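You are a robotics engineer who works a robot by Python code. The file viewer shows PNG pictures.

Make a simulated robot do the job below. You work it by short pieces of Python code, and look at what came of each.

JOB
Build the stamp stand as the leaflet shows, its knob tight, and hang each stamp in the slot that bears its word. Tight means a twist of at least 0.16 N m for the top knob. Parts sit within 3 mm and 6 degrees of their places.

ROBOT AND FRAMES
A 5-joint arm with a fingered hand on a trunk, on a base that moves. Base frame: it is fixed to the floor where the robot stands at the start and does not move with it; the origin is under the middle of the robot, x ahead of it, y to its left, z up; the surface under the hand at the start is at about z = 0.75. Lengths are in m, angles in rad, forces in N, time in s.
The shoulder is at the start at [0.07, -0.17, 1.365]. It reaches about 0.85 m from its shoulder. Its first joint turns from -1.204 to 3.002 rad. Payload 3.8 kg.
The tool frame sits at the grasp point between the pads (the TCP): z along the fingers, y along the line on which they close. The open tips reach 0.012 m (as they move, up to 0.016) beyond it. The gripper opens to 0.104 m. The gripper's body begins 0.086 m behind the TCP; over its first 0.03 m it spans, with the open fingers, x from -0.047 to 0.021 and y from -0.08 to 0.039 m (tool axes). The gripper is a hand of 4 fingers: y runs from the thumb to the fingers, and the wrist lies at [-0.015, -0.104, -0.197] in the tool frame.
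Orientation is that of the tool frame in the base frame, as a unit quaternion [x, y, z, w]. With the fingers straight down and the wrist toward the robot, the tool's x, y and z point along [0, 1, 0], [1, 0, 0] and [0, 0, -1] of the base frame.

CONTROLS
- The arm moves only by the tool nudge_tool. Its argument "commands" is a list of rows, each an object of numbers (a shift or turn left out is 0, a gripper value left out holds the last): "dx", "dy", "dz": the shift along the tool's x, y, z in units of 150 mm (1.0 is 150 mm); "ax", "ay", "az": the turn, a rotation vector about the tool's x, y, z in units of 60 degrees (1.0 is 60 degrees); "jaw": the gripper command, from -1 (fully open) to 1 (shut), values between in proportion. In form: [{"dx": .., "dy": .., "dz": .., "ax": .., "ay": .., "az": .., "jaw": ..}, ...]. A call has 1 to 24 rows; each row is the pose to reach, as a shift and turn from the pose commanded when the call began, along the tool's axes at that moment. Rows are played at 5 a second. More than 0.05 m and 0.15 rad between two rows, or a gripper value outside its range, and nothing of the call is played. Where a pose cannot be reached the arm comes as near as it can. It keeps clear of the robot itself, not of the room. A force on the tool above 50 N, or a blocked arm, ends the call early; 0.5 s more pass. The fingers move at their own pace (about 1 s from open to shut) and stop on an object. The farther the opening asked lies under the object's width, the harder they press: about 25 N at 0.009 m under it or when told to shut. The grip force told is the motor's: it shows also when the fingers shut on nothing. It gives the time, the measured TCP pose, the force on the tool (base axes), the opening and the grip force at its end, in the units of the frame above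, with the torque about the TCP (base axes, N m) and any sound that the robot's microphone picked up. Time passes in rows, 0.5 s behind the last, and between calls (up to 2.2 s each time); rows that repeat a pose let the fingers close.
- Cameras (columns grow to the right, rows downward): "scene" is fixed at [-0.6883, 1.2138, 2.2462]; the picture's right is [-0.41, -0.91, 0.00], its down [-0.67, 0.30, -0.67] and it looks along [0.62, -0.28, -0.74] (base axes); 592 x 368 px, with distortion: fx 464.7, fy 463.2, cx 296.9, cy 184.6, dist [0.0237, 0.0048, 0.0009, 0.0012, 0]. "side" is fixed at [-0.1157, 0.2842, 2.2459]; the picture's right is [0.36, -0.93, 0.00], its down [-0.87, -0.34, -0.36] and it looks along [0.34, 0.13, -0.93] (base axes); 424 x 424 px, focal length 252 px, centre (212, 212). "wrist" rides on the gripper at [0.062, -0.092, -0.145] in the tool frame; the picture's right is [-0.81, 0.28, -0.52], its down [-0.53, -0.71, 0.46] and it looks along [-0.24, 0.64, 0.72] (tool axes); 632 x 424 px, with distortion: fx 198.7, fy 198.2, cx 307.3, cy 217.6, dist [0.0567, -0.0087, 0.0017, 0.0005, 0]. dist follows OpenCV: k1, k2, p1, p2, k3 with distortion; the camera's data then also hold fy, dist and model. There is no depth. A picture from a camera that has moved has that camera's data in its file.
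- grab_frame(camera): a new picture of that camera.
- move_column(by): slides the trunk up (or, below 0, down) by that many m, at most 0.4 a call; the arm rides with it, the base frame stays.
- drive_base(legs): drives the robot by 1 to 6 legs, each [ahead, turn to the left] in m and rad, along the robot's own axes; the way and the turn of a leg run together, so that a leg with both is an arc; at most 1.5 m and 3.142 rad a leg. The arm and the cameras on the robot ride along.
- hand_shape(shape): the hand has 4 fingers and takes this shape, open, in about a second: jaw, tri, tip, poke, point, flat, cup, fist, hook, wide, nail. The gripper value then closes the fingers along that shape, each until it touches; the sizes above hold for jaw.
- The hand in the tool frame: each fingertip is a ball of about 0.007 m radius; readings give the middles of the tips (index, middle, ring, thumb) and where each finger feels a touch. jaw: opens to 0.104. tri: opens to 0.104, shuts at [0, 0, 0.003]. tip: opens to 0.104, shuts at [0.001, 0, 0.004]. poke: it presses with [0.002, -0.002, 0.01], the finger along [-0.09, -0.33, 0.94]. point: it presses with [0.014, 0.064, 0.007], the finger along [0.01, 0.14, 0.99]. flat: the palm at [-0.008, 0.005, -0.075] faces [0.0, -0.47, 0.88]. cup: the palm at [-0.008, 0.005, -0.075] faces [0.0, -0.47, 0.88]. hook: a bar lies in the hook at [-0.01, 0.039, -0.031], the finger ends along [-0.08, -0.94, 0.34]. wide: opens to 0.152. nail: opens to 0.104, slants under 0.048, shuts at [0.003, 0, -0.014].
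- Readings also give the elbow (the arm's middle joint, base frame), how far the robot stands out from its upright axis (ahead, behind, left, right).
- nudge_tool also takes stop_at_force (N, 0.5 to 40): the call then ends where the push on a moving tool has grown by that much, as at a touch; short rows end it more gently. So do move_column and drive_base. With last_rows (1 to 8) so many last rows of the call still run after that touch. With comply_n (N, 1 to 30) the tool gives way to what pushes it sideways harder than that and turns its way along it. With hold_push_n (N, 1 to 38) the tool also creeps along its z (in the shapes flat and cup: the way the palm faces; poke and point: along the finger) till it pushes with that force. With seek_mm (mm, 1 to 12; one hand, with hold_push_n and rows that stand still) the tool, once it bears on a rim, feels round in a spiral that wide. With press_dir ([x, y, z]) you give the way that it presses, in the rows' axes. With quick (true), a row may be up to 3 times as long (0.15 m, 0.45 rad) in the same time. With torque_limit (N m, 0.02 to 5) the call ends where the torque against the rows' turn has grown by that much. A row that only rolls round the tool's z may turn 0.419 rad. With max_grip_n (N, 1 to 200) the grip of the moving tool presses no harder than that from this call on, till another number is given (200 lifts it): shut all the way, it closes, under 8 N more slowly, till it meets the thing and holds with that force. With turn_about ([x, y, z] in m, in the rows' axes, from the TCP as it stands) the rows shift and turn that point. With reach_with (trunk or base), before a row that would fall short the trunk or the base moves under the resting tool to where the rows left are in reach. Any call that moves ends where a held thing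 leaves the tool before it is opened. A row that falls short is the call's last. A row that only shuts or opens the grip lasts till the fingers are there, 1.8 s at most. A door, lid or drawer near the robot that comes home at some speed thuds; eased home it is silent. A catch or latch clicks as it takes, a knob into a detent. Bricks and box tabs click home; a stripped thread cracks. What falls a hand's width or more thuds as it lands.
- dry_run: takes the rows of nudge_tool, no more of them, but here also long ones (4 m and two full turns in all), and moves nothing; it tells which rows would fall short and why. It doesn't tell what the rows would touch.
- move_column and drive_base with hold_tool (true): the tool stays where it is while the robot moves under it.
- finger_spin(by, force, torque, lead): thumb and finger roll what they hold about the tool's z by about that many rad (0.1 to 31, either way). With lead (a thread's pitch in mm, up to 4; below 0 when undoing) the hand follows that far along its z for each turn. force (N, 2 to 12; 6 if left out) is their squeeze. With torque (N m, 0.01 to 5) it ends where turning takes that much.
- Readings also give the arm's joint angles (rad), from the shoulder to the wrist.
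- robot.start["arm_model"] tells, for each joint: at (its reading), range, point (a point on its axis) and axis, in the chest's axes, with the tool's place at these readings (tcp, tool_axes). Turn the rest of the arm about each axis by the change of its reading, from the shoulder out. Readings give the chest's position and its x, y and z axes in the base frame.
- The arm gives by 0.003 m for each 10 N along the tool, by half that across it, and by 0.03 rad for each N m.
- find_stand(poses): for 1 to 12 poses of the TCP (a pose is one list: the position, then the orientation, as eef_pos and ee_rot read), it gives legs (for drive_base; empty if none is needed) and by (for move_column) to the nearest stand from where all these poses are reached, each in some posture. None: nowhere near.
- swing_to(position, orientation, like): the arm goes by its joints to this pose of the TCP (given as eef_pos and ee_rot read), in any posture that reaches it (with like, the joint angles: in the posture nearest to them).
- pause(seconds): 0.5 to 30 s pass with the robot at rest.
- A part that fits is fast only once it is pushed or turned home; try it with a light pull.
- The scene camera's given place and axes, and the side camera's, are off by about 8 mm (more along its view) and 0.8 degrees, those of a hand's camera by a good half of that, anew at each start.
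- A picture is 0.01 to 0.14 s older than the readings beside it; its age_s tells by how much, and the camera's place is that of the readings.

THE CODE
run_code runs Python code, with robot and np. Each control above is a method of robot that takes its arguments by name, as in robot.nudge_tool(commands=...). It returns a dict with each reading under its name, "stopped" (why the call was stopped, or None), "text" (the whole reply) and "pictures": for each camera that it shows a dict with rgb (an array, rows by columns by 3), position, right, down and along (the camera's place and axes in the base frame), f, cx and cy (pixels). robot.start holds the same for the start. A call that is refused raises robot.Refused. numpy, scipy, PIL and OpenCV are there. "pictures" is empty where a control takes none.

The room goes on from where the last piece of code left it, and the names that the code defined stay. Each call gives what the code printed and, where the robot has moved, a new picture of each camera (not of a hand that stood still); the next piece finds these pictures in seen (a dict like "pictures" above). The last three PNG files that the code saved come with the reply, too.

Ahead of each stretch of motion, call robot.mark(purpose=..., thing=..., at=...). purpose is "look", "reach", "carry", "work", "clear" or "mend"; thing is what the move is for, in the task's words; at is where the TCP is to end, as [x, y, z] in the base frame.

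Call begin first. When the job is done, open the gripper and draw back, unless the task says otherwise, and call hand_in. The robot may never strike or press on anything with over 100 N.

Request:
begin()

```text
The code runs in /workdir/runs/start0.
clock: 0.0
eef_pos: [0.4919, -0.3485, 1.0288]
ee_rot: [0.707, 0.707, 0.0, 0.0]
ft_force: [-0.4, -0.2, 0.7]
wrist_torque: [0.01, 0.02, -0.01]
finger_gap: 0.1038
finger_force: 0.1
shape: jaw
fingertips: [[0.0059, 0.0583, 0.0029], [-0.0114, 0.0584, 0.0043], [-0.028, 0.0597, -0.0005], [0.0003, -0.0584, 0.002]]
joint angles: [-0.925, 2.29, 0.0, 1.972, 0.0, -0.401, 2.29]
elbow: [0.2653, -0.4248, 1.4753]
trunk travel left (down, up): [-0.818, 0.122]
robot x, y, heading: [-0.0023, -0.0001, -0.003]
stands out: [0.567, 0.272, 0.309, 0.501]
chest position: [-0.0012, 0.0007, 1.3657]
chest axes: [[1.0, 0.0, -0.0001], [0.0, 1.0, 0.0002], [0.0001, -0.0002, 1.0]]
at 0 s; pictures: scene, wrist, side
```

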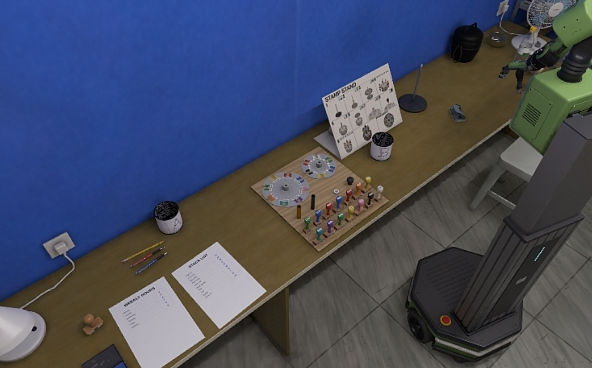

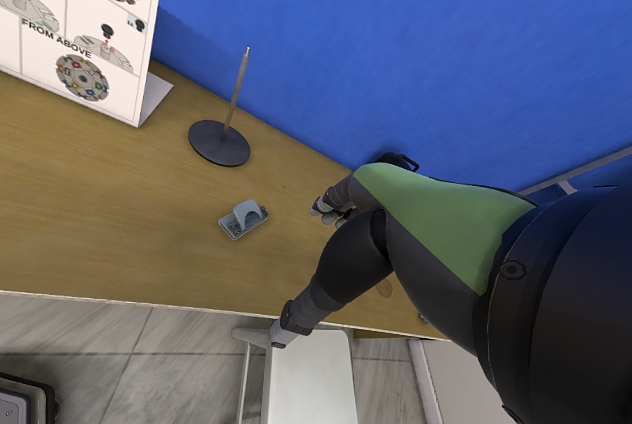

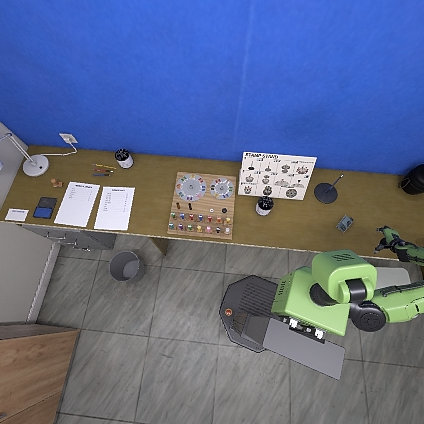

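```python
import numpy as np, cv2, json
from PIL import Image
print(robot.start.keys())
for k,v in robot.start.items():
    if k not in('pictures',): print(k, v)
for n,p in robot.start['pictures'].items():
    print(n,{k:(v if k!='rgb' else v.shape) for k,v in p.items()})
def crop(p,box,s,name):
    im=Image.fromarray(p['rgb'] if isinstance(p,dict) else p).crop(box)
    im=im.resize((int(im.width*s),int(im.height*s)),Image.LANCZOS); im.save(name)
P=robot.start['pictures']
crop(P['scene'],(240,50,440,260),5,'a.png')
crop(P['side'],(160,140,360,250),6,'b.png')
crop(P['wrist'],(0,0,316,212),4,'c.png')
```

```text
dict_keys(['stopped', 'text', 'clock', 'eef_pos', 'ee_rot', 'ft_force', 'wrist_torque', 'finger_gap', 'finger_force', 'shape', 'fingertips', 'joint angles', 'elbow', 'trunk travel left (down, up)', 'robot x, y, heading', 'stands out', 'chest position', 'chest axes', 'pictures', 'arm_model'])
stopped None
text clock: 0.0
eef_pos: [0.4919, -0.3485, 1.0288]
ee_rot: [0.707, 0.707, 0.0, 0.0]
ft_force: [-0.4, -0.2, 0.7]
wrist_torque: [0.01, 0.02, -0.01]
finger_gap: 0.1038
finger_force: 0.1
shape: jaw
fingertips: [[0.0059, 0.0583, 0.0029], [-0.0114, 0.0584, 0.0043], [-0.028, 0.0597, -0.0005], [0.0003, -0.0584, 0.002]]
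joint angles: [-0.925, 2.29, 0.0, 1.972, 0.0, -0.401, 2.29]
elbow: [0.2653, -0.4248, 1.4753]
trunk travel left (down, up): [-0.818, 0.122]
robot x, y, heading: [-0.0023, -0.0001, -0.003]
stands out: [0.567, 0.272, 0.309, 0.501]
chest position: [-0.0012, 0.0007, 1.3657]
chest axes: [[1.0, 0.0, -0.0001], [0.0, 1.0, 0.0002], [0.0001, -0.0002, 1.0]]
clock 0.0
eef_pos [0.4919, -0.3485, 1.0288]
ee_rot [0.707, 0.707, 0.0, 0.0]
ft_force [-0.4, -0.2, 0.7]
wrist_torque [0.01, 0.02, -0.01]
finger_gap 0.1038
finger_force 0.1
shape jaw
fingertips [[0.0059, 0.0583, 0.0029], [-0.0114, 0.0584, 0.0043], [-0.028, 0.0597, -0.0005], [0.0003, -0.0584, 0.002]]
joint angles [-0.925, 2.29, 0.0, 1.972, 0.0, -0.401, 2.29]
elbow [0.2653, -0.4248, 1.4753]
trunk travel left (down, up) [-0.818, 0.122]
robot x, y, heading [-0.0023, -0.0001, -0.003]
stands out [0.567, 0.272, 0.309, 0.501]
chest position [-0.0012, 0.0007, 1.3657]
chest axes [[1.0, 0.0, -0.0001], [0.0, 1.0, 0.0002], [0.0001, -0.0002, 1.0]]
arm_model {'at': [-0.92502, 2.29005, 0.0, 1.97187, 0.0, -0.4009, 2.29005], 'range': [[-1.15192, 2.96706], [-0.40143, 2.56563], [0.0, 0.0], [0.03491, 2.51327], [0.0, 0.0], [-2.00713, 2.00713], [-3.00197, 3.00197]], 'point': [[0.0699, -0.1001, 0.0001], [0.0699, -0.1693, 0.0001], [0.1235, -0.2459, 0.0405], [0.2664, -0.4247, 0.1111], [0.3194, -0.4186, 0.032], [0.3866, -0.362, -0.1396], [0.4197, -0.362, -0.1835]], 'axis': [[0.0, -1.0, 0.0002], [-0.6019, 0.0002, 0.7986], [0.0, 0.0, 0.0], [0.6007, 0.6589, 0.4527], [0.0, 0.0, 0.0], [0.6007, 0.6589, 0.4527], [0.6018, -0.0001, -0.7986]], 'slides': [False, False, False, False, False, False, False], 'tcp': [0.491, -0.347, -0.3368], 'tool_axes': [[-0.0001, 1.0, -0.0002], [1.0, 0.0001, 0.0], [0.0, -0.0002, -1.0]]}
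scene {'position': array([-0.6883,  1.2138,  2.2462]), 'right': array([-0.4092, -0.9124,  0.    ]), 'down': array([-0.6734,  0.302 , -0.6748]), 'along': array([ 0.6157, -0.2761, -0.738 ]), 'f': 464.7, 'cx': 296.9, 'cy': 184.6, 'fy': 463.2, 'dist': array([0.0237, 0.0048, 0.0009, 0.0012, 0.    ]), 'model': 'radial', 'age_s': 0.023, 'rgb': (368, 592, 3)}
wrist {'position': array([ 0.3984, -0.2848,  1.1757]), 'right': array([ 0.2745, -0.8108,  0.517 ]), 'down': array([-0.7142, -0.5319, -0.4551]), 'along': array([ 0.6439, -0.2443, -0.725 ]), 'f': 198.7, 'cx': 307.3, 'cy': 217.6, 'fy': 198.2, 'dist': array([ 0.0567, -0.0087,  0.0017,  0.0005,  0.    ]), 'model': 'radial', 'age_s': 0.022, 'rgb': (424, 632, 3)}
side {'position': array([-0.1157,  0.2842,  2.2459]), 'right': array([ 0.3614, -0.9324,  0.    ]), 'down': array([-0.8683, -0.3366, -0.3644]), 'along': array([ 0.3398,  0.1317, -0.9312]), 'f': 252.4, 'cx': 212.0, 'cy': 212.0, 'age_s': 0.015, 'rgb': (424, 424, 3)}
at 0 s; pictures: a.png, b.png, c.png
```

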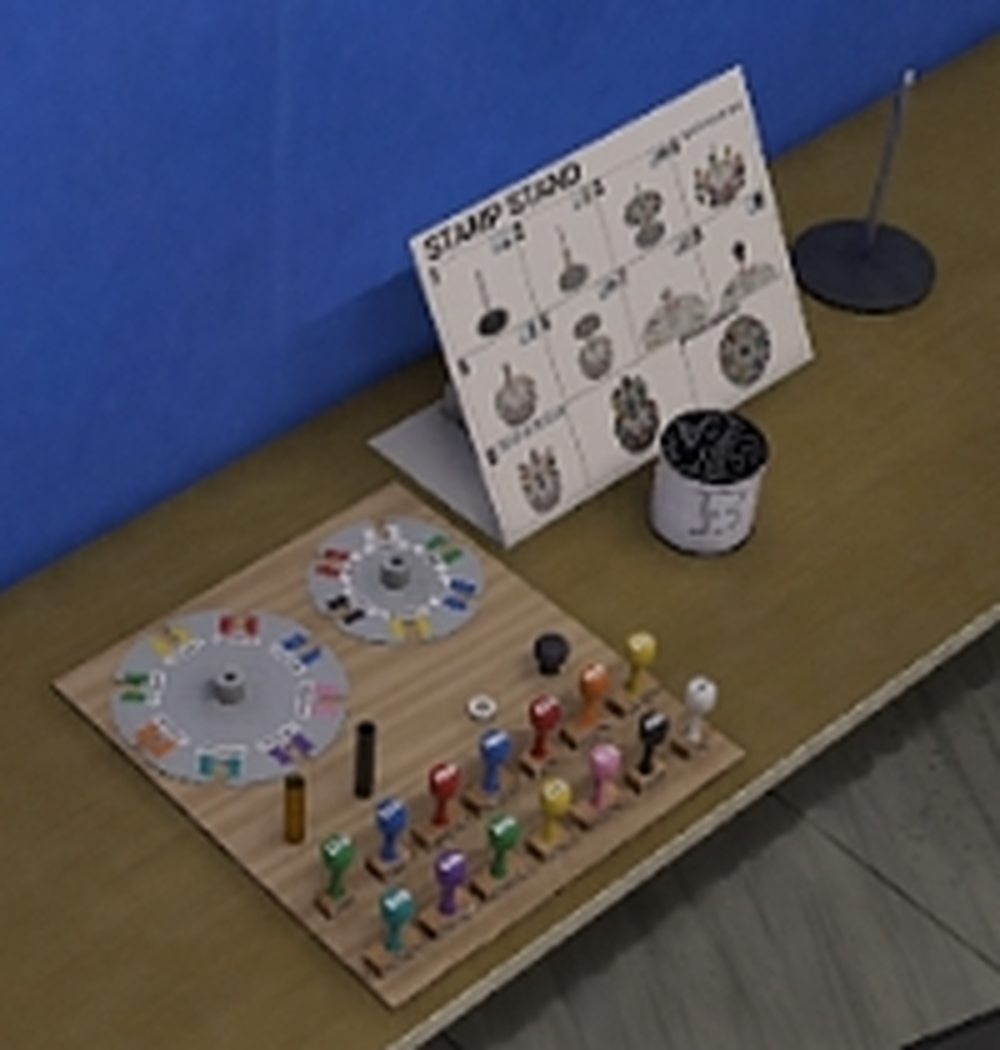

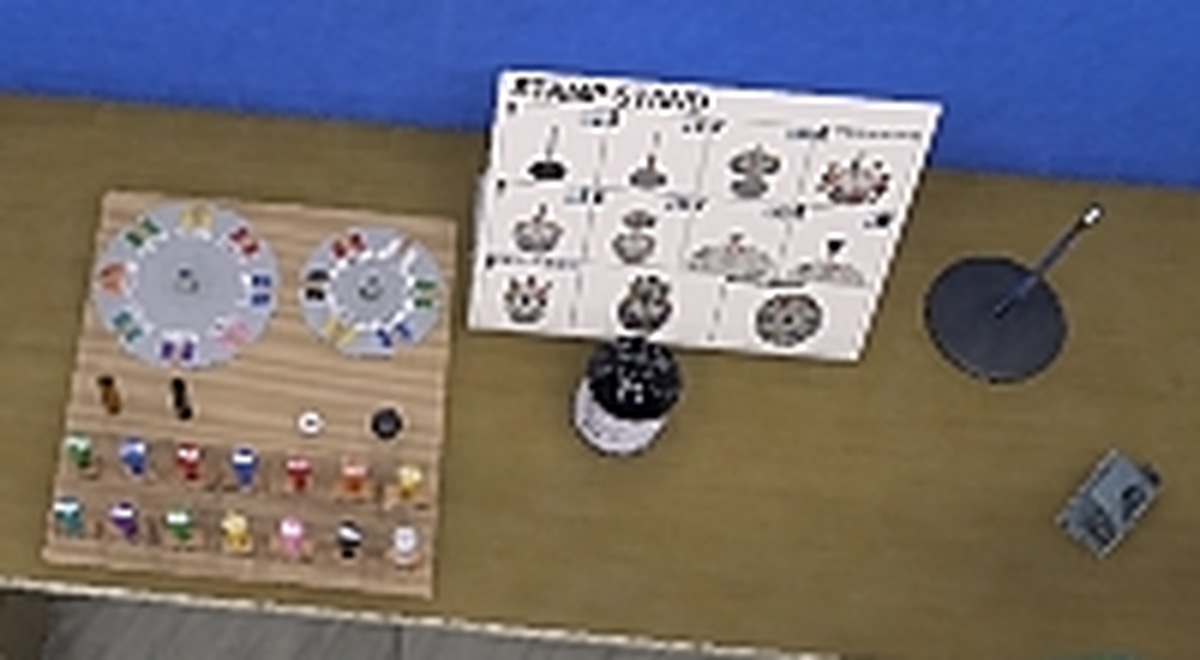

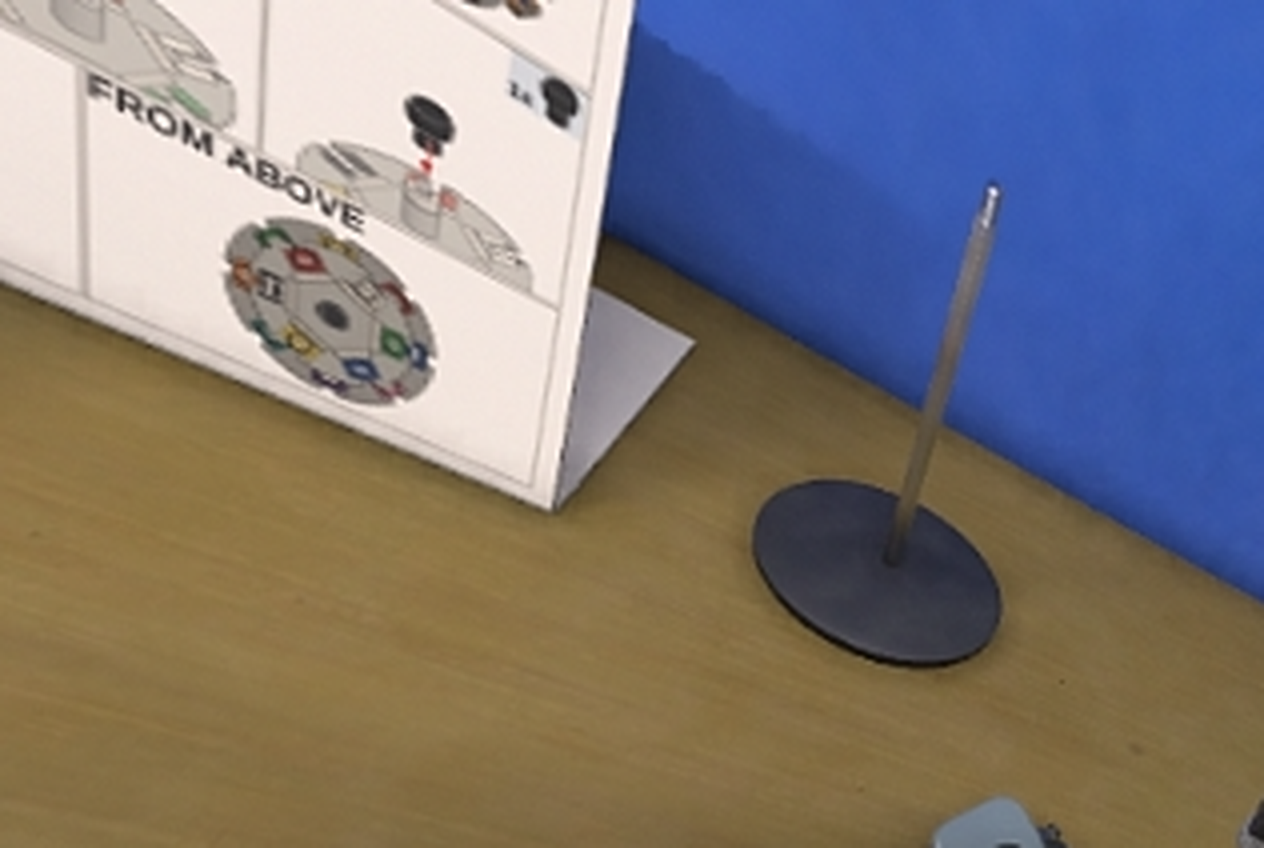

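```python
from scipy.spatial.transform import Rotation as Rot
def camK(p):
    K=np.array([[p['f'],0,p['cx']],[0,p.get('fy',p['f']),p['cy']],[0,0,1.]])
    d=np.array(p.get('dist',np.zeros(5)),float)
    R=np.array([p['right'],p['down'],p['along']],float)
    return K,d,R,np.array(p['position'],float)
def ray(p,uv):
    K,d,R,c=camK(p)
    n=cv2.undistortPoints(np.array([[uv]],float),K,d)[0,0]
    v=R.T@np.array([n[0],n[1],1.]); return c,v/np.linalg.norm(v)
def onz(p,uv,z):
    c,v=ray(p,uv); return c+v*(z-c[2])/v[2]
def proj(p,X):
    K,d,R,c=camK(p)
    X=np.atleast_2d(X).astype(float)
    Y=(X-c)@R.T
    o,_=cv2.projectPoints(Y,np.zeros(3),np.zeros(3),K,d); return o[:,0]
def tri(obs):
    A=np.zeros((3,3));b=np.zeros(3);rs=[]
    for p,uv in obs:
        c,v=ray(p,uv);M=np.eye(3)-np.outer(v,v);A+=M;b+=M@c;rs.append((M,c))
    X=np.linalg.solve(A,b); return X,[round(float(np.linalg.norm(M@(X-c))),4) for M,c in rs]
np.set_printoptions(precision=4,suppress=True,linewidth=160)
S,D,W=P['scene'],P['side'],P['wrist']
sa=lambda u,v:(240+u/5-.5,50+v/5-.5)
sb=lambda u,v:(160+u/6-.5,140+v/6-.5)
sc=lambda u,v:(u/4-.5,v/4-.5)
pts={'posttop':((909,75),(1093,212),(992,186)),'postfoot':((866,255),(997,315),(893,562)),
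'leafBR':((815,355),(858,360),(553,510)),'leafBL':((505,545),(470,326),None),'leafTL':((410,238),(503,71),None),'leafTR':((738,66),(942,103),None),
'trayFL':((52,685),(104,192),None),'trayFR':((393,483),(456,219),None),'trayNR':((745,752),(432,597),None),'trayNL':((395,1005),(43,556),None),
'bigwheel':((229,680),(186,278),None),'smallwheel':((395,563),(372,287),None),'knob':((551,648),(387,422),None),'washer':((482,708),(311,423),None),'cup':((714,445),(636,378),None),
'brasstop':((295,778),(106,382),None),'blacktop':((366,727),(179,385),None)}
for k,(a,b,c) in pts.items():
    o=[(S,sa(*a)),(D,sb(*b))]
    print(k,tri(o), onz(S,sa(*a),.75),onz(D,sb(*b),.75))
    if c: print('   w',tri(o+[(W,sc(*c))]),onz(W,sc(*c),.75))
```

```text
posttop (array([ 0.8503, -0.1479,  0.9622]), [0.0097, 0.0097]) [ 1.1188 -0.3722  0.75  ] [ 0.998  -0.2233  0.75  ]
   w (array([ 0.824 , -0.1283,  0.9918]), [0.0116, 0.0143, 0.0044]) [1.3986 0.0912 0.75  ]
postfoot (array([ 0.845 , -0.1449,  0.7482]), [0.0123, 0.0123]) [ 0.8573 -0.1409  0.75  ] [ 0.8315 -0.1494  0.75  ]
   w (array([ 0.8255, -0.13  ,  0.7712]), [0.0128, 0.0151, 0.0046]) [ 0.8455 -0.1176  0.75  ]
leafBR (array([ 0.743 , -0.0186,  0.735 ]), [0.0111, 0.0111]) [ 0.7411 -0.0037  0.75  ] [ 0.7237 -0.0204  0.75  ]
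   w (array([ 0.721 , -0.0036,  0.7628]), [0.013, 0.0149, 0.0054]) [0.7275 0.0094 0.75  ]
leafBL (array([0.6302, 0.3913, 0.7317]), [0.0113, 0.0113]) [0.6268 0.4044 0.75  ] [0.6104 0.3842 0.75  ]
leafTL (array([0.7733, 0.4327, 0.9973]), [0.01, 0.01]) [1.079  0.2794 0.75  ] [0.9365 0.4559 0.75  ]
leafTR (array([0.8986, 0.021 , 0.9888]), [0.0093, 0.0093]) [ 1.2149 -0.2054  0.75  ] [ 1.0788 -0.033   0.75  ]
trayFL (array([0.637 , 0.8376, 0.733 ]), [0.0097, 0.0097]) [0.6333 0.845  0.75  ] [0.6192 0.8252 0.75  ]
trayFR (array([0.7513, 0.4495, 0.7306]), [0.0099, 0.0099]) [0.7445 0.4616 0.75  ] [0.7304 0.4423 0.75  ]
trayNR (array([0.3199, 0.326 , 0.7381]), [0.0096, 0.0096]) [0.3213 0.3366 0.75  ] [0.3081 0.3207 0.75  ]
trayNL (array([0.2111, 0.7142, 0.7405]), [0.0053, 0.0053]) [0.2106 0.7194 0.75  ] [0.2044 0.7083 0.75  ]
bigwheel (array([0.5597, 0.7009, 0.7553]), [0.0102, 0.0102]) [0.5758 0.7023 0.75  ] [0.5524 0.6961 0.75  ]
smallwheel (array([0.6254, 0.5067, 0.7574]), [0.0131, 0.0131]) [0.647 0.507 0.75 ] [0.6163 0.5005 0.75  ]
knob (array([0.4742, 0.433 , 0.7643]), [0.0087, 0.0087]) [0.4948 0.4282 0.75  ] [0.4717 0.4297 0.75  ]
washer (array([0.4519, 0.5105, 0.7437]), [0.0089, 0.0089]) [0.4565 0.5164 0.75  ] [0.4414 0.5047 0.75  ]
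cup (array([0.5905, 0.2063, 0.8222]), [0.0097, 0.0097]) [0.6667 0.1577 0.75  ] [0.6165 0.1974 0.75  ]
brasstop (array([0.3924, 0.7144, 0.8133]), [0.0093, 0.0093]) [0.4506 0.6957 0.75  ] [0.406  0.7275 0.75  ]
blacktop (array([0.4143, 0.6413, 0.8187]), [0.009, 0.009]) [0.4777 0.6169 0.75  ] [0.4311 0.6529 0.75  ]
at 0 s; pictures: none, as the robot has not moved
```

```python
print([m for m in dir(robot) if not m.startswith('_')])
AM=robot.start['arm_model']
JI=[0,1,3,5,6]
Q0=np.array(AM['at'])[JI]; QR=np.array(AM['range'])[JI]; JP=np.array(AM['point'])[JI]; JA=np.array(AM['axis'])[JI]
JA=JA/np.linalg.norm(JA,axis=1)[:,None]
TCP0=np.array(AM['tcp']); TR0=Rot.from_matrix(np.array(AM['tool_axes']).T).as_matrix()
def rod(a,t):
    K=np.array([[0,-a[2],a[1]],[a[2],0,-a[0]],[-a[1],a[0],0]]); return np.eye(3)+np.sin(t)*K+(1-np.cos(t))*K@K
def fk(q,full=False):
    R=np.eye(3);t=np.zeros(3);ps=[];ax=[]
    for i in range(5):
        ps.append(R@JP[i]+t);ax.append(R@JA[i])
        Ri=rod(JA[i],q[i]-Q0[i]); t=t+R@(JP[i]-Ri@JP[i]); R=R@Ri
    if full: return R@TCP0+t,R@TR0,np.array(ps),np.array(ax)
    return R@TCP0+t,R@TR0
print(fk(np.zeros(5),True))
for c in ([{'dx':1}],[{'dx':2}],[{'dy':1}],[{'dz':1}],[{'az':.5}],[{'az':-.5}],[{'dx':3,'az':-.5}]):
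    r=robot.dry_run(commands=c); print(c,r)
```

```text
['Refused', 'start']
(array([ 0.0347, -0.1545, -0.8432]), array([[ 0.0001,  0.7987, -0.6018],
       [ 1.    , -0.0001, -0.0001],
       [-0.0001, -0.6018, -0.7987]]), array([[ 0.0699, -0.1001,  0.0001],
       [ 0.0699, -0.1693,  0.0001],
       [ 0.0996, -0.1694, -0.3394],
       [ 0.07  , -0.1695, -0.6229],
       [ 0.07  , -0.1695, -0.6779]]), array([[ 0.    , -1.    ,  0.0002],
       [-1.    ,  0.    , -0.0001],
       [-0.0001, -1.    ,  0.0002],
       [-0.0001, -1.    ,  0.0002],
       [ 0.    , -0.0001, -1.    ]]))
[{'dx': 1}] {'stopped': None, 'text': "would fall short: row 1 (row 1: the arm can't take that pose from this posture; short by 0.136 m and 0.0 rad; no clear posture reaches the last pose from here; with reach_with the robot looks for a place from which the rows are in reach)\nfingertips at the last pose, as now bent (base frame): [[0.549, -0.191, 1.025], [0.55, -0.208, 1.024], [0.55, -0.225, 1.028], [0.432, -0.197, 1.026]]", 'would fall short': "row 1 (row 1: the arm can't take that pose from this posture; short by 0.136 m and 0.0 rad; no clear posture reaches the last pose from here; with reach_with the robot looks for a place from which the rows are in reach)", 'fingertips at the last pose, as now bent (base frame)': [[0.549, -0.191, 1.025], [0.55, -0.208, 1.024], [0.55, -0.225, 1.028], [0.432, -0.197, 1.026]], 'pictures': {}}
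[{'dx': 2}] {'stopped': None, 'text': "would fall short: row 1 (row 1: the arm can't take that pose from this posture; short by 0.286 m and 0.0 rad; no clear posture reaches the last pose from here; with reach_with the robot looks for a place from which the rows are in reach)\nfingertips at the last pose, as now bent (base frame): [[0.549, -0.041, 1.025], [0.55, -0.058, 1.024], [0.55, -0.075, 1.028], [0.432, -0.047, 1.026]]", 'would fall short': "row 1 (row 1: the arm can't take that pose from this posture; short by 0.286 m and 0.0 rad; no clear posture reaches the last pose from here; with reach_with the robot looks for a place from which the rows are in reach)", 'fingertips at the last pose, as now bent (base frame)': [[0.549, -0.041, 1.025], [0.55, -0.058, 1.024], [0.55, -0.075, 1.028], [0.432, -0.047, 1.026]], 'pictures': {}}
[{'dy': 1}] {'stopped': None, 'text': "would fall short: row 1 (row 1: the arm can't take that pose from this posture; short by 0.144 m and 0.0 rad; no clear posture reaches the last pose from here; with reach_with the robot looks for a place from which the rows are in reach)\nfingertips at the last pose, as now bent (base frame): [[0.699, -0.341, 1.025], [0.7, -0.358, 1.024], [0.7, -0.375, 1.028], [0.582, -0.347, 1.026]]", 'would fall short': "row 1 (row 1: the arm can't take that pose from this posture; short by 0.144 m and 0.0 rad; no clear posture reaches the last pose from here; with reach_with the robot looks for a place from which the rows are in reach)", 'fingertips at the last pose, as now bent (base frame)': [[0.699, -0.341, 1.025], [0.7, -0.358, 1.024], [0.7, -0.375, 1.028], [0.582, -0.347, 1.026]], 'pictures': {}}
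[{'dz': 1}] {'stopped': None, 'text': "would fall short: row 1 (row 1: the arm can't take that pose from this posture; short by 0.148 m and 0.0 rad; the last pose is in reach with the trunk moved by -0.15 m; with reach_with the robot looks for a place from which the rows are in reach)\nfingertips at the last pose, as now bent (base frame): [[0.549, -0.341, 0.875], [0.55, -0.358, 0.874], [0.55, -0.375, 0.878], [0.432, -0.347, 0.876]]", 'would fall short': "row 1 (row 1: the arm can't take that pose from this posture; short by 0.148 m and 0.0 rad; the last pose is in reach with the trunk moved by -0.15 m; with reach_with the robot looks for a place from which the rows are in reach)", 'fingertips at the last pose, as now bent (base frame)': [[0.549, -0.341, 0.875], [0.55, -0.358, 0.874], [0.55, -0.375, 0.878], [0.432, -0.347, 0.876]], 'pictures': {}}
[{'az': 0.5}] {'stopped': None, 'text': "would fall short: row 1 (row 1: the arm can't take that pose from this posture; short by 0.001 m and 0.489 rad; no clear posture reaches the last pose from here; it does with the tool turned by [0.07, -0.244, 0.0] rad about the base axes; with reach_with the robot looks for a place from which the rows are in reach)\nfingertips at the last pose, as now bent (base frame): [[0.544, -0.371, 1.025], [0.537, -0.386, 1.024], [0.528, -0.401, 1.028], [0.44, -0.318, 1.026]]", 'would fall short': "row 1 (row 1: the arm can't take that pose from this posture; short by 0.001 m and 0.489 rad; no clear posture reaches the last pose from here; it does with the tool turned by [0.07, -0.244, 0.0] rad about the base axes; with reach_with the robot looks for a place from which the rows are in reach)", 'fingertips at the last pose, as now bent (base frame)': [[0.544, -0.371, 1.025], [0.537, -0.386, 1.024], [0.528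, -0.401, 1.028], [0.44, -0.318, 1.026]], 'pictures': {}}
[{'az': -0.5}] {'stopped': None, 'text': "would fall short: row 1 (row 1: the arm can't take that pose from this posture; short by 0.001 m and 0.489 rad; no clear posture reaches the last pose from here; it does with the base -0.1 m ahead and 0.0 to the left and the trunk moved by -0.3; with reach_with the robot looks for a place from which the rows are in reach)\nfingertips at the last pose, as now bent (base frame): [[0.538, -0.313, 1.025], [0.548, -0.327, 1.024], [0.556, -0.342, 1.028], [0.44, -0.377, 1.026]]", 'would fall short': "row 1 (row 1: the arm can't take that pose from this posture; short by 0.001 m and 0.489 rad; no clear posture reaches the last pose from here; it does with the base -0.1 m ahead and 0.0 to the left and the trunk moved by -0.3; with reach_with the robot looks for a place from which the rows are in reach)", 'fingertips at the last pose, as now bent (base frame)': [[0.538, -0.313, 1.025], [0.548, -0.327, 1.024], [0.556, -0.342, 1.028], [0.44, -0.377, 1.026]], 'pictures': {}}
[{'dx': 3, 'az': -0.5}] {'stopped': None, 'text': "would fall short: row 1 (row 1: the arm can't take that pose from this posture; short by 0.438 m and 0.524 rad; no clear posture reaches the last pose from here; with reach_with the robot looks for a place from which the rows are in reach)\nfingertips at the last pose, as now bent (base frame): [[0.538, 0.137, 1.025], [0.548, 0.123, 1.024], [0.556, 0.108, 1.028], [0.44, 0.073, 1.026]]", 'would fall short': "row 1 (row 1: the arm can't take that pose from this posture; short by 0.438 m and 0.524 rad; no clear posture reaches the last pose from here; with reach_with the robot looks for a place from which the rows are in reach)", 'fingertips at the last pose, as now bent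 (base frame)': [[0.538, 0.137, 1.025], [0.548, 0.123, 1.024], [0.556, 0.108, 1.028], [0.44, 0.073, 1.026]], 'pictures': {}}
at 0 s; pictures: scene, wrist, side
```

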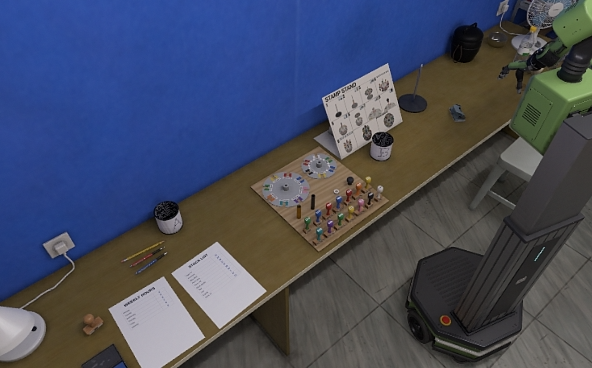

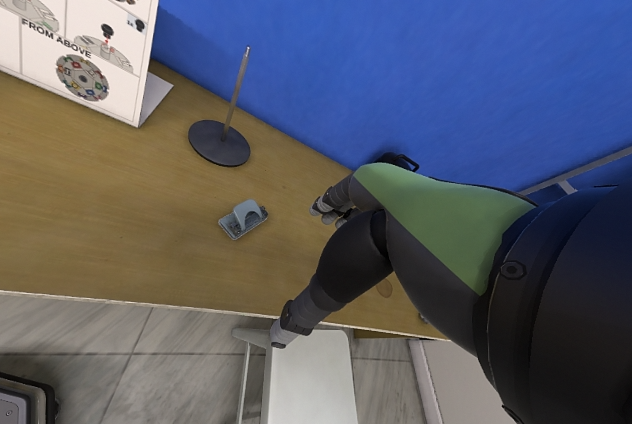

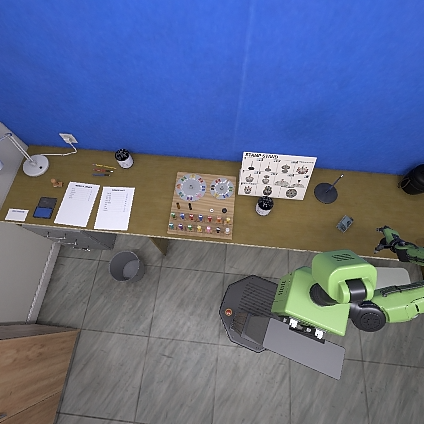

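```python
crop(S,(380,0,592,368),3,'a.png')
crop(D,(200,190,424,424),4.5,'b.png')
for uv in [(130,365),(300,280),(400,202),(500,128)]: print('edge S',onz(S,uv,.75))
for uv in [(20,223),(160,236),(300,249),(370,256)]: print('edge D',onz(D,uv,.75))
for uv in [(0,292),(150,305),(400,333)]: print('edge W',onz(W,uv,.75))
print('panel',onz(S,(288,354),0),onz(D,(165,254),0))
for z in (.42,.45,.48): print('stool',z,onz(S,(500,158),z),onz(W,(348,332),z),onz(W,(266,335),z),onz(S,(530,182),z))
```

```text
edge S [0.0629 1.4631 0.75  ]
edge S [0.1215 0.8383 0.75  ]
edge S [0.2916 0.2988 0.75  ]
edge S [ 0.4977 -0.4037  0.75  ]
edge D [-0.073   1.5893  0.75  ]
edge D [0.1674 0.7361 0.75  ]
edge D [ 0.3986 -0.0846  0.75  ]
edge D [ 0.5079 -0.4837  0.75  ]
edge W [ 0.3999 -0.0923  0.75  ]
edge W [ 0.4413 -0.2365  0.75  ]
edge W [ 0.6062 -0.8038  0.75  ]
panel [0.1755 0.8746 0.    ] [0.1742 0.8487 0.    ]
stool 0.42 [ 0.556  -0.5872  0.42  ] [ 0.6528 -0.8931  0.42  ] [ 0.519  -0.5523  0.42  ] [ 0.3465 -0.607   0.42  ]
stool 0.45 [ 0.5356 -0.5576  0.45  ] [ 0.6427 -0.869   0.45  ] [ 0.5142 -0.5417  0.45  ] [ 0.3295 -0.5771  0.45  ]
stool 0.48 [ 0.5152 -0.5281  0.48  ] [ 0.6326 -0.8448  0.48  ] [ 0.5094 -0.5311  0.48  ] [ 0.3125 -0.5472  0.48  ]
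at 0 s; pictures: a.png, b.png
```

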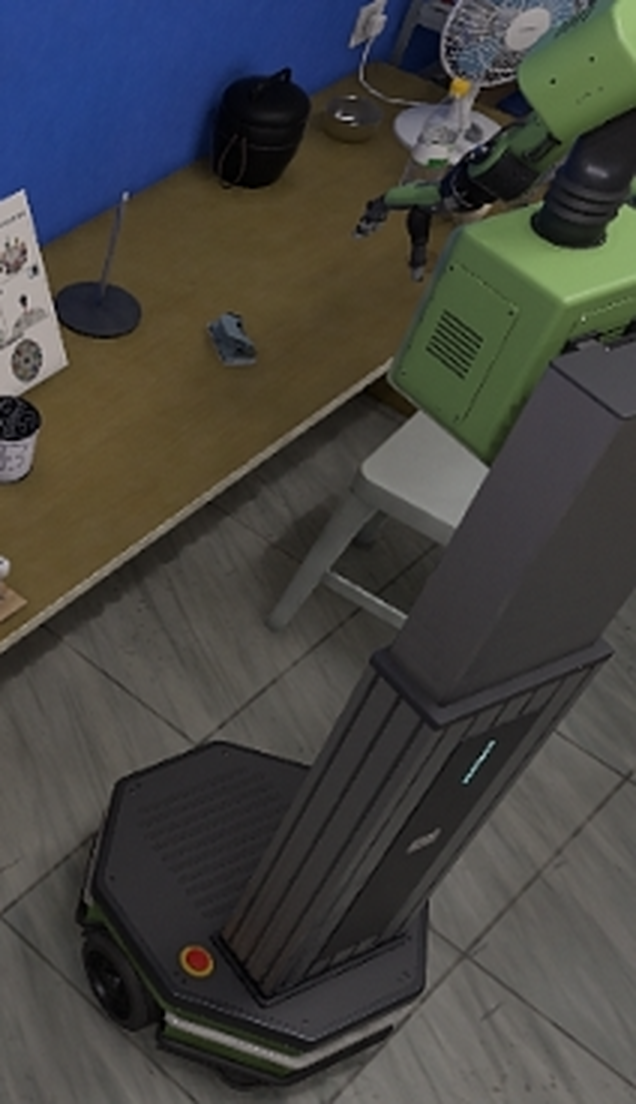

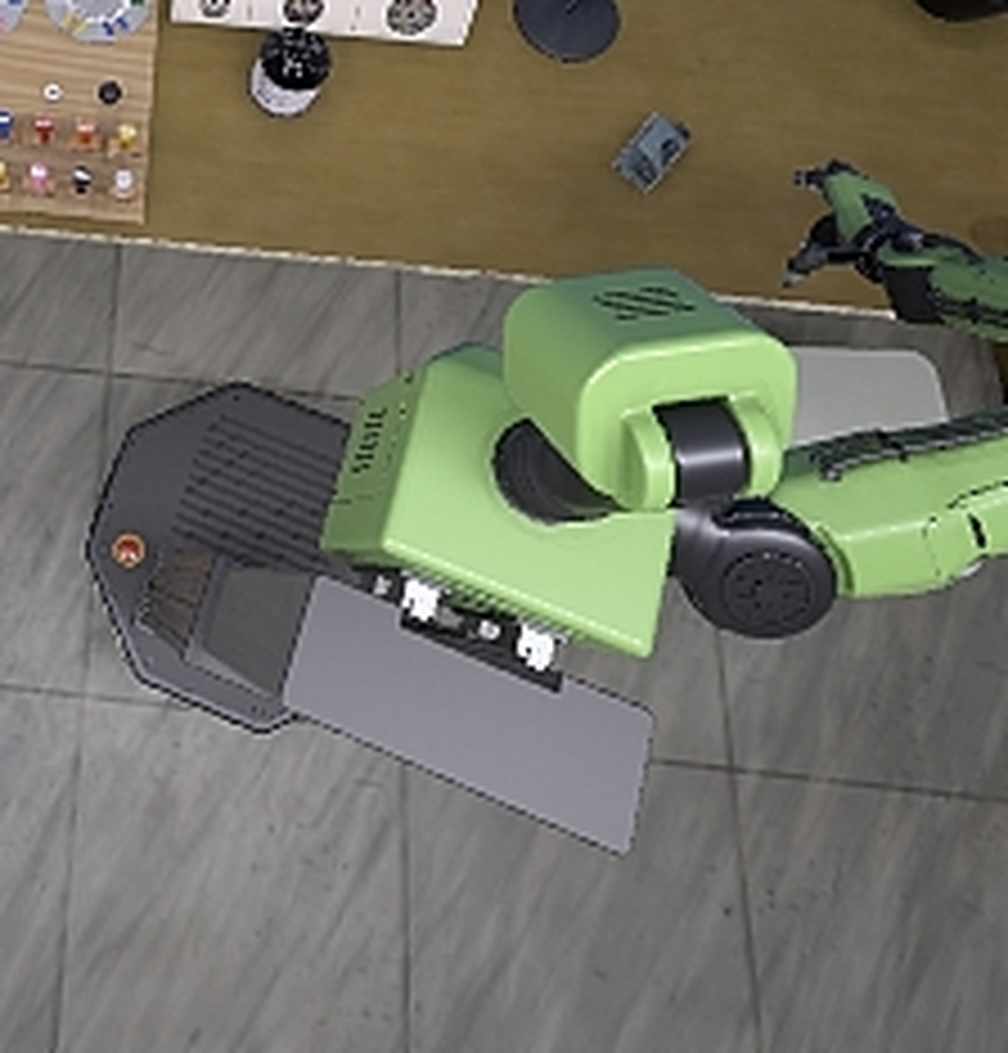

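```python
from scipy.optimize import least_squares
LOG=[]
ST=dict(robot.start)
def qof(r): return np.array(r['joint angles'])[JI]
def q7(q): return [float(q[0]),float(q[1]),0.,float(q[2]),0.,float(q[3]),float(q[4])]
def chest(r): 
    U,_,Vt=np.linalg.svd(np.array(r['chest axes']).T); return np.array(r['chest position']),U@Vt
def Rz(t): return rod(np.array([0,0,1.]),t)
def pose(r): return np.array(r['eef_pos']),Rot.from_quat(r['ee_rot']).as_matrix()
def fkw(q,C):
    p,R=fk(q); return C[0]+C[1]@p,C[1]@R
def upv(tau,rho=0):
    t=np.radians(tau);r=np.radians(rho); return np.array([np.sin(t)*np.cos(r),np.sin(r),-np.cos(t)*np.cos(r)])
def ik5(p,up,C,q0,off=np.zeros(3),upw=np.array([0,0,1.])):
    def f(q):
        pp,R=fkw(q,C); return np.r_[pp+R@off-p,0.3*(R@up-upw)]
    s=least_squares(f,np.clip(q0,QR[:,0]+1e-3,QR[:,1]-1e-3),bounds=(QR[:,0],QR[:,1]),xtol=1e-10,ftol=1e-10)
    return s.x,np.linalg.norm(s.fun)
p0,R0=pose(ST)
CAMT=R0.T@(W['position']-p0); CAMR=np.array([W['right'],W['down'],W['along']])@R0
print(CAMT,CAMR)
def fakecam(p,R):
    d={k:W[k] for k in('f','fy','cx','cy','dist')}; A=CAMR@R.T
    d.update(position=p+R@CAMT,right=A[0],down=A[1],along=A[2]); return d
LEAF=np.array([[0.615,0.395,0.755],[0.725,0.0,0.755],[0.88,0.035,1.0],[0.765,0.435,1.0]])
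def CH(x,y,th,z): return np.array([x,y,z]),Rz(th)
for tau in (0,40,60):
  for (x,z,th) in [(0.42,0.95,0.6),(0.42,1.0,0.6),(0.38,0.98,0.65)]:
    C=CH(0.2,0.03,th,1.366)
    q,e=ik5(C[0]*[1,1,0]+C[1]@[x,-0.17,z],upv(tau),C,np.array([0,0,1.5,-.5,0]))
    p,R=fkw(q,C);c=fakecam(p,R)
    print(tau,x,z,th,q,round(e,4),p,c['position'],proj(c,LEAF).round().tolist())
```

```text
[ 0.0637 -0.0935 -0.1469] [[-0.8108  0.2745 -0.517 ]
 [-0.5319 -0.7142  0.4551]
 [-0.2443  0.6439  0.725 ]]
0 0.42 0.95 0.6 [-0.1251  0.0499  2.2401 -1.4708  0.0827] 0.0 [0.6426 0.1268 0.95  ] [0.5297 0.1334 1.0969] [[145.0, 164.0], [321.0, 328.0], [469.0, 222.0], [257.0, -4.0]]
0 0.42 1.0 0.6 [-0.0371  0.0528  2.3566 -1.6756  0.088 ] 0.0 [0.6426 0.1268 1.    ] [0.5297 0.1344 1.1469] [[146.0, 182.0], [307.0, 329.0], [433.0, 234.0], [244.0, 39.0]]
0 0.38 0.98 0.65 [-0.1982  0.0597  2.4256 -1.5836  0.0976] 0.0 [0.6054 0.1246 0.98  ] [0.4923 0.1263 1.1269] [[178.0, 170.0], [323.0, 319.0], [455.0, 228.0], [280.0, 37.0]]
40 0.42 0.95 0.6 [-0.3929  0.1559  2.2378 -0.9363  1.1312] 0.0 [0.6426 0.1268 0.95  ] [0.5431 0.0966 1.1035] [[164.0, 329.0], [399.0, 280.0], [387.0, 98.0], [91.0, 152.0]]
40 0.42 1.0 0.6 [-0.3484  0.1741  2.3908 -1.1356  1.1562] 0.0 [0.6426 0.1268 1.    ] [0.5426 0.0981 1.1535] [[180.0, 340.0], [393.0, 291.0], [379.0, 133.0], [118.0, 184.0]]
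40 0.38 0.98 0.65 [-0.5105  0.2113  2.4088 -0.9897  1.1825] 0.0 [0.6054 0.1246 0.98  ] [0.5079 0.0882 1.1335] [[191.0, 303.0], [395.0, 273.0], [391.0, 112.0], [142.0, 152.0]]
60 0.42 0.95 0.6 [-0.505   0.1945  2.1003 -0.4336  1.4223] 0.0 [0.6426 0.1268 0.95  ] [0.5295 0.0558 1.0786] [[221.0, 367.0], [443.0, 268.0], [360.0, 92.0], [139.0, 222.0]]
60 0.42 1.0 0.6 [-0.5053  0.2485  2.272  -0.6039  1.4737] 0.0 [0.6426 0.1268 1.    ] [0.5299 0.0552 1.1286] [[239.0, 373.0], [446.0, 285.0], [370.0, 125.0], [165.0, 240.0]]
60 0.38 0.98 0.65 [-0.6397  0.2997  2.255  -0.4462  1.4981] 0.0 [0.6054 0.1246 0.98  ] [0.5004 0.0421 1.1086] [[243.0, 331.0], [444.0, 265.0], [380.0, 100.0], [182.0, 207.0]]
at 0 s; pictures: none, as the robot has not moved
```

```python
def rows_from(poses,ref,jaws=None):
    pr,Rr=ref; rows=[]
    for i,(p,R) in enumerate(poses):
        d=Rr.T@(p-pr)/0.15; a=Rot.from_matrix(Rr.T@R).as_rotvec()/np.radians(60)
        row=dict(zip(['dx','dy','dz','ax','ay','az'],[float(v) for v in np.r_[d,a]]))
        if jaws is not None and jaws[i] is not None: row['jaw']=float(jaws[i])
        rows.append(row)
    return rows
C0=chest(ST); qs=qof(ST)
qg,e=ik5(np.array([0.45,-0.17,0.95]),upv(40),C0,np.array([-.3,0.1,2.1,-.9,1.1])); print(qg,e)
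for s in np.linspace(0,1,11):
    q=qs+(qg-qs)*s; p,R=fkw(q,C0); print(round(s,1),q,p,R[:,2],fk(q,True)[2][2]+C0[0])
for th in (0.3,0.45):
    C=CH(0.195,0.04,th,1.366); p,R=fkw(qg,C); c=fakecam(p,R); print(th,p,proj(c,LEAF).round().tolist(),proj(c,[[0.84,-.135,.98],[0.84,-.135,.76]]).round().tolist())
pg,Rg=fkw(qg,C0)
print(robot.find_stand(poses=[list(pg)+list(Rot.from_matrix(Rg).as_quat())])['text'])
```

```text
[-0.2928  0.138   2.1707 -0.9695  1.1159] 9.398717470839761e-12
0.0 [-0.925  2.29   1.972 -0.401  2.29 ] [ 0.4897 -0.3462  1.0288] [-0.0001  0.     -1.    ] [ 0.2652 -0.424   1.4768]
0.1 [-0.8618  2.0748  1.9919 -0.4579  2.1726] [ 0.4778 -0.3769  1.0292] [ 0.084   0.0327 -0.9959] [ 0.2125 -0.4659  1.4501]
0.2 [-0.7986  1.8596  2.0117 -0.5147  2.0552] [ 0.4626 -0.3978  1.0228] [ 0.1594  0.0597 -0.9854] [ 0.1587 -0.4941  1.4121]
0.3 [-0.7354  1.6444  2.0316 -0.5716  1.9378] [ 0.4467 -0.4079  1.0104] [ 0.2243  0.0846 -0.9709] [ 0.1075 -0.5072  1.3645]
0.4 [-0.6721  1.4292  2.0515 -0.6284  1.8204] [ 0.4323 -0.406   0.9939] [ 0.2783  0.1114 -0.954 ] [ 0.0621 -0.5047  1.3099]
0.5 [-0.6089  1.214   2.0714 -0.6853  1.703 ] [ 0.4215 -0.3921  0.9753] [ 0.3224  0.1439 -0.9356] [ 0.0252 -0.4868  1.2516]
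0.6 [-0.5457  0.9988  2.0912 -0.7421  1.5856] [ 0.4159 -0.3662  0.9574] [ 0.3581  0.1853 -0.9151] [-0.0013 -0.4541  1.1934]
0.7 [-0.4825  0.7836  2.1111 -0.799   1.4682] [ 0.4161 -0.3294  0.9431] [ 0.3871  0.2377 -0.8908] [-0.0166 -0.4083  1.139 ]
0.8 [-0.4193  0.5684  2.131  -0.8558  1.3508] [ 0.4225 -0.2831  0.9353] [ 0.4112  0.302  -0.8601] [-0.0207 -0.3514  1.0924]
0.9 [-0.3561  0.3532  2.1508 -0.9127  1.2334] [ 0.4342 -0.2291  0.9369] [ 0.4311  0.3774 -0.8195] [-0.0145 -0.2861  1.0569]
1.0 [-0.2928  0.138   2.1707 -0.9695  1.1159] [ 0.45 -0.17  0.95] [ 0.4471  0.4618 -0.766 ] [ 0.0001 -0.2154  1.0353]
0.3 [0.6766 0.0102 0.9504] [[27.0, 464.0], [322.0, 293.0], [261.0, 124.0], [-171.0, 255.0]] [[385.0, 124.0], [369.0, 227.0]]
0.45 [0.6756 0.0825 0.9504] [[107.0, 394.0], [368.0, 289.0], [331.0, 111.0], [-25.0, 196.0]] [[471.0, 117.0], [420.0, 229.0]]
legs: []
by: 0.0
at 0 s; pictures: scene, wrist, side
```

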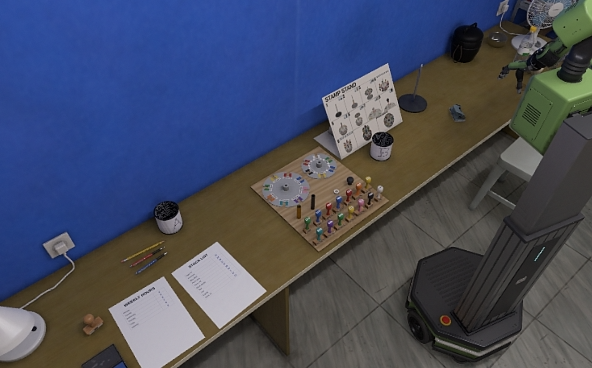

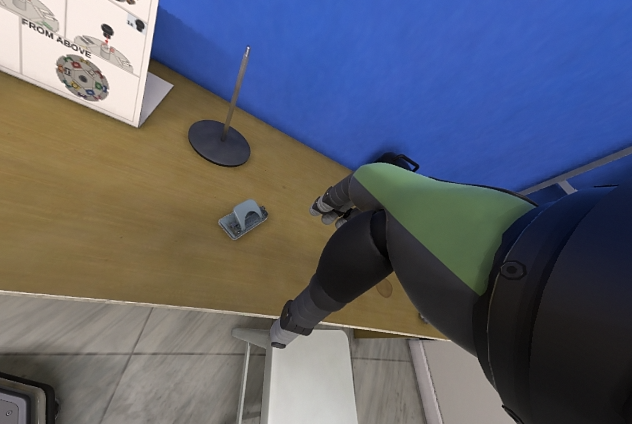

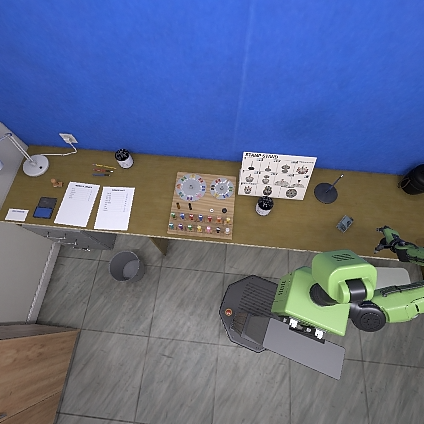

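```python
import pickle
def avg(cam,n=6):
    ims=[];p=None
    for i in range(n):
        r=robot.grab_frame(camera=cam); p=r['pictures'][cam]; ims.append(p['rgb'].astype(np.float32))
    p=dict(p); p['rgbf']=np.mean(ims,0); p['rgb']=np.clip(p['rgbf']+.5,0,255).astype(np.uint8)
    p['st']={k:v for k,v in ST.items() if k not in('pictures','text','arm_model')}
    return p
V={}
V['S0']=avg('scene',8);V['D0']=avg('side',8);V['W0']=avg('wrist',6)
def brief(r):
    ks=['clock','eef_pos','ft_force','wrist_torque','finger_gap','finger_force','joint angles','robot x, y, heading']
    std=set(ks)|{'stopped','text','ee_rot','shape','fingertips','elbow','trunk travel left (down, up)','stands out','chest position','chest axes','pictures'}
    s=' | '.join(f"{k}={r[k]}" for k in ks if k in r)
    ex={k:v for k,v in r.items() if k not in std}
    print(s,'cz',r.get('chest position',[0,0,0])[2],'STOP:',r['stopped'],ex if ex else '')
def do(name,quiet=False,**kw):
    global ST
    r=getattr(robot,name)(**kw)
    if 'eef_pos' in r: ST={k:v for k,v in r.items()}
    LOG.append((name,kw,{k:v for k,v in r.items() if k!='pictures'}))
    if not quiet: brief(r)
    return r
def ease(n): 
    s=np.arange(1,n+1)/n; return 0.5*s+0.5*(0.5-0.5*np.cos(np.pi*s))
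poses=[fkw(qs+(qg-qs)*s,C0) for s in ease(16)]
rows=rows_from(poses,fkw(qs,C0))
d=robot.dry_run(commands=rows); print(d['text'])
if 'would fall short' not in d or 'row' not in str(d['would fall short']):
    robot.mark(purpose='reach',thing='parts tray, passing the leaflet',at=[float(v) for v in pg])
    r=do('nudge_tool',commands=rows); print(r['text'])
    print(fkw(qof(r),chest(r)),pose(r))
```

```text
every row is in reach
fingertips at the last pose, as now bent (base frame): [[0.498, -0.207, 0.951], [0.49, -0.216, 0.94], [0.479, -0.227, 0.932], [0.41, -0.129, 0.948]]
clock=3.7 | eef_pos=[0.4514, -0.172, 0.9493] | ft_force=[-0.9, 0.0, -0.1] | wrist_torque=[-0.01, 0.02, 0.0] | finger_gap=0.1038 | finger_force=0.0 | joint angles=[-0.29, 0.138, 0.0, 2.169, 0.0, -0.974, 1.114] | robot x, y, heading=[-0.0023, -0.0001, -0.003] cz 1.3657 STOP: None {"joints allow a turn about the tool's z of": [0.0, 0.0]}
clock: 3.7
eef_pos: [0.4514, -0.172, 0.9493]
ee_rot: [0.866, 0.367, 0.313, -0.133]
ft_force: [-0.9, 0.0, -0.1]
wrist_torque: [-0.01, 0.02, 0.0]
finger_gap: 0.1038
finger_force: 0.0
shape: jaw
fingertips: [[0.0059, 0.0583, 0.0029], [-0.0114, 0.0584, 0.0043], [-0.028, 0.0597, -0.0005], [0.0003, -0.0584, 0.002]]
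joint angles: [-0.29, 0.138, 0.0, 2.169, 0.0, -0.974, 1.114]
elbow: [0.0011, -0.2148, 1.0357]
joints allow a turn about the tool's z of: [0.0, 0.0]
trunk travel left (down, up): [-0.818, 0.122]
robot x, y, heading: [-0.0023, -0.0001, -0.003]
stands out: [0.51, 0.272, 0.309, 0.309]
chest position: [-0.0012, 0.0011, 1.3657]
chest axes: [[1.0, 0.0, 0.0], [0.0, 1.0, -0.0001], [0.0, 0.0001, 1.0]]
(array([ 0.4504, -0.17  ,  0.9496]), array([[ 0.5347,  0.7188,  0.4444],
       [ 0.5519, -0.6953,  0.4604],
       [ 0.6399, -0.0009, -0.7685]])) (array([ 0.4514, -0.172 ,  0.9493]), array([[ 0.5348,  0.7187,  0.4444],
       [ 0.5522, -0.6953,  0.46  ],
       [ 0.6395, -0.0006, -0.7688]]))
at 4 s; pictures: scene, wrist, side
```

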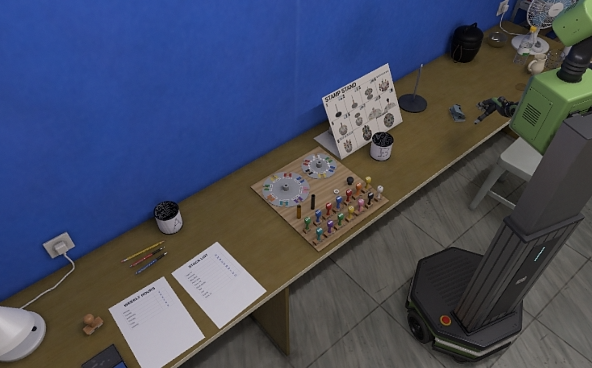

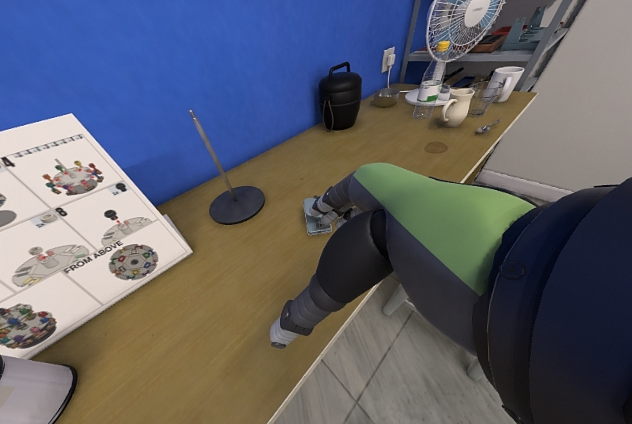

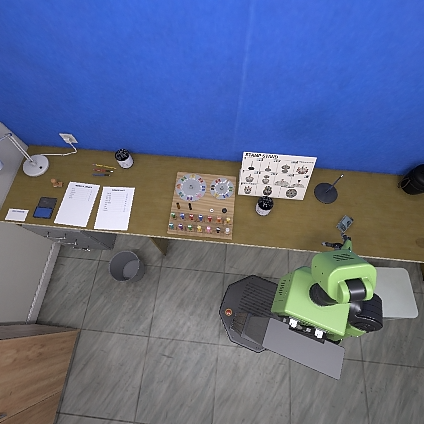

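```python
V['W1']=avg('wrist',6)
robot.mark(purpose='look',thing='leaflet',at=[0.67,0.11,0.95])
r=do('drive_base',legs=[[0.2,0.49]])
V['W2']=avg('wrist',10)
crop(V['W2'],(0,90,400,400),3.6,'a.png')
```

```text
clock=5.7 | eef_pos=[0.6686, 0.1092, 0.9513] | ft_force=[0.4, 0.7, 0.2] | wrist_torque=[0.04, 0.01, -0.02] | finger_gap=0.1038 | finger_force=0.1 | joint angles=[-0.291, 0.134, 0.0, 2.169, 0.0, -0.969, 1.112] | robot x, y, heading=[0.1889, 0.0476, 0.489] cz 1.3665 STOP: None
at 6 s; pictures: scene, wrist, side, a.png
```

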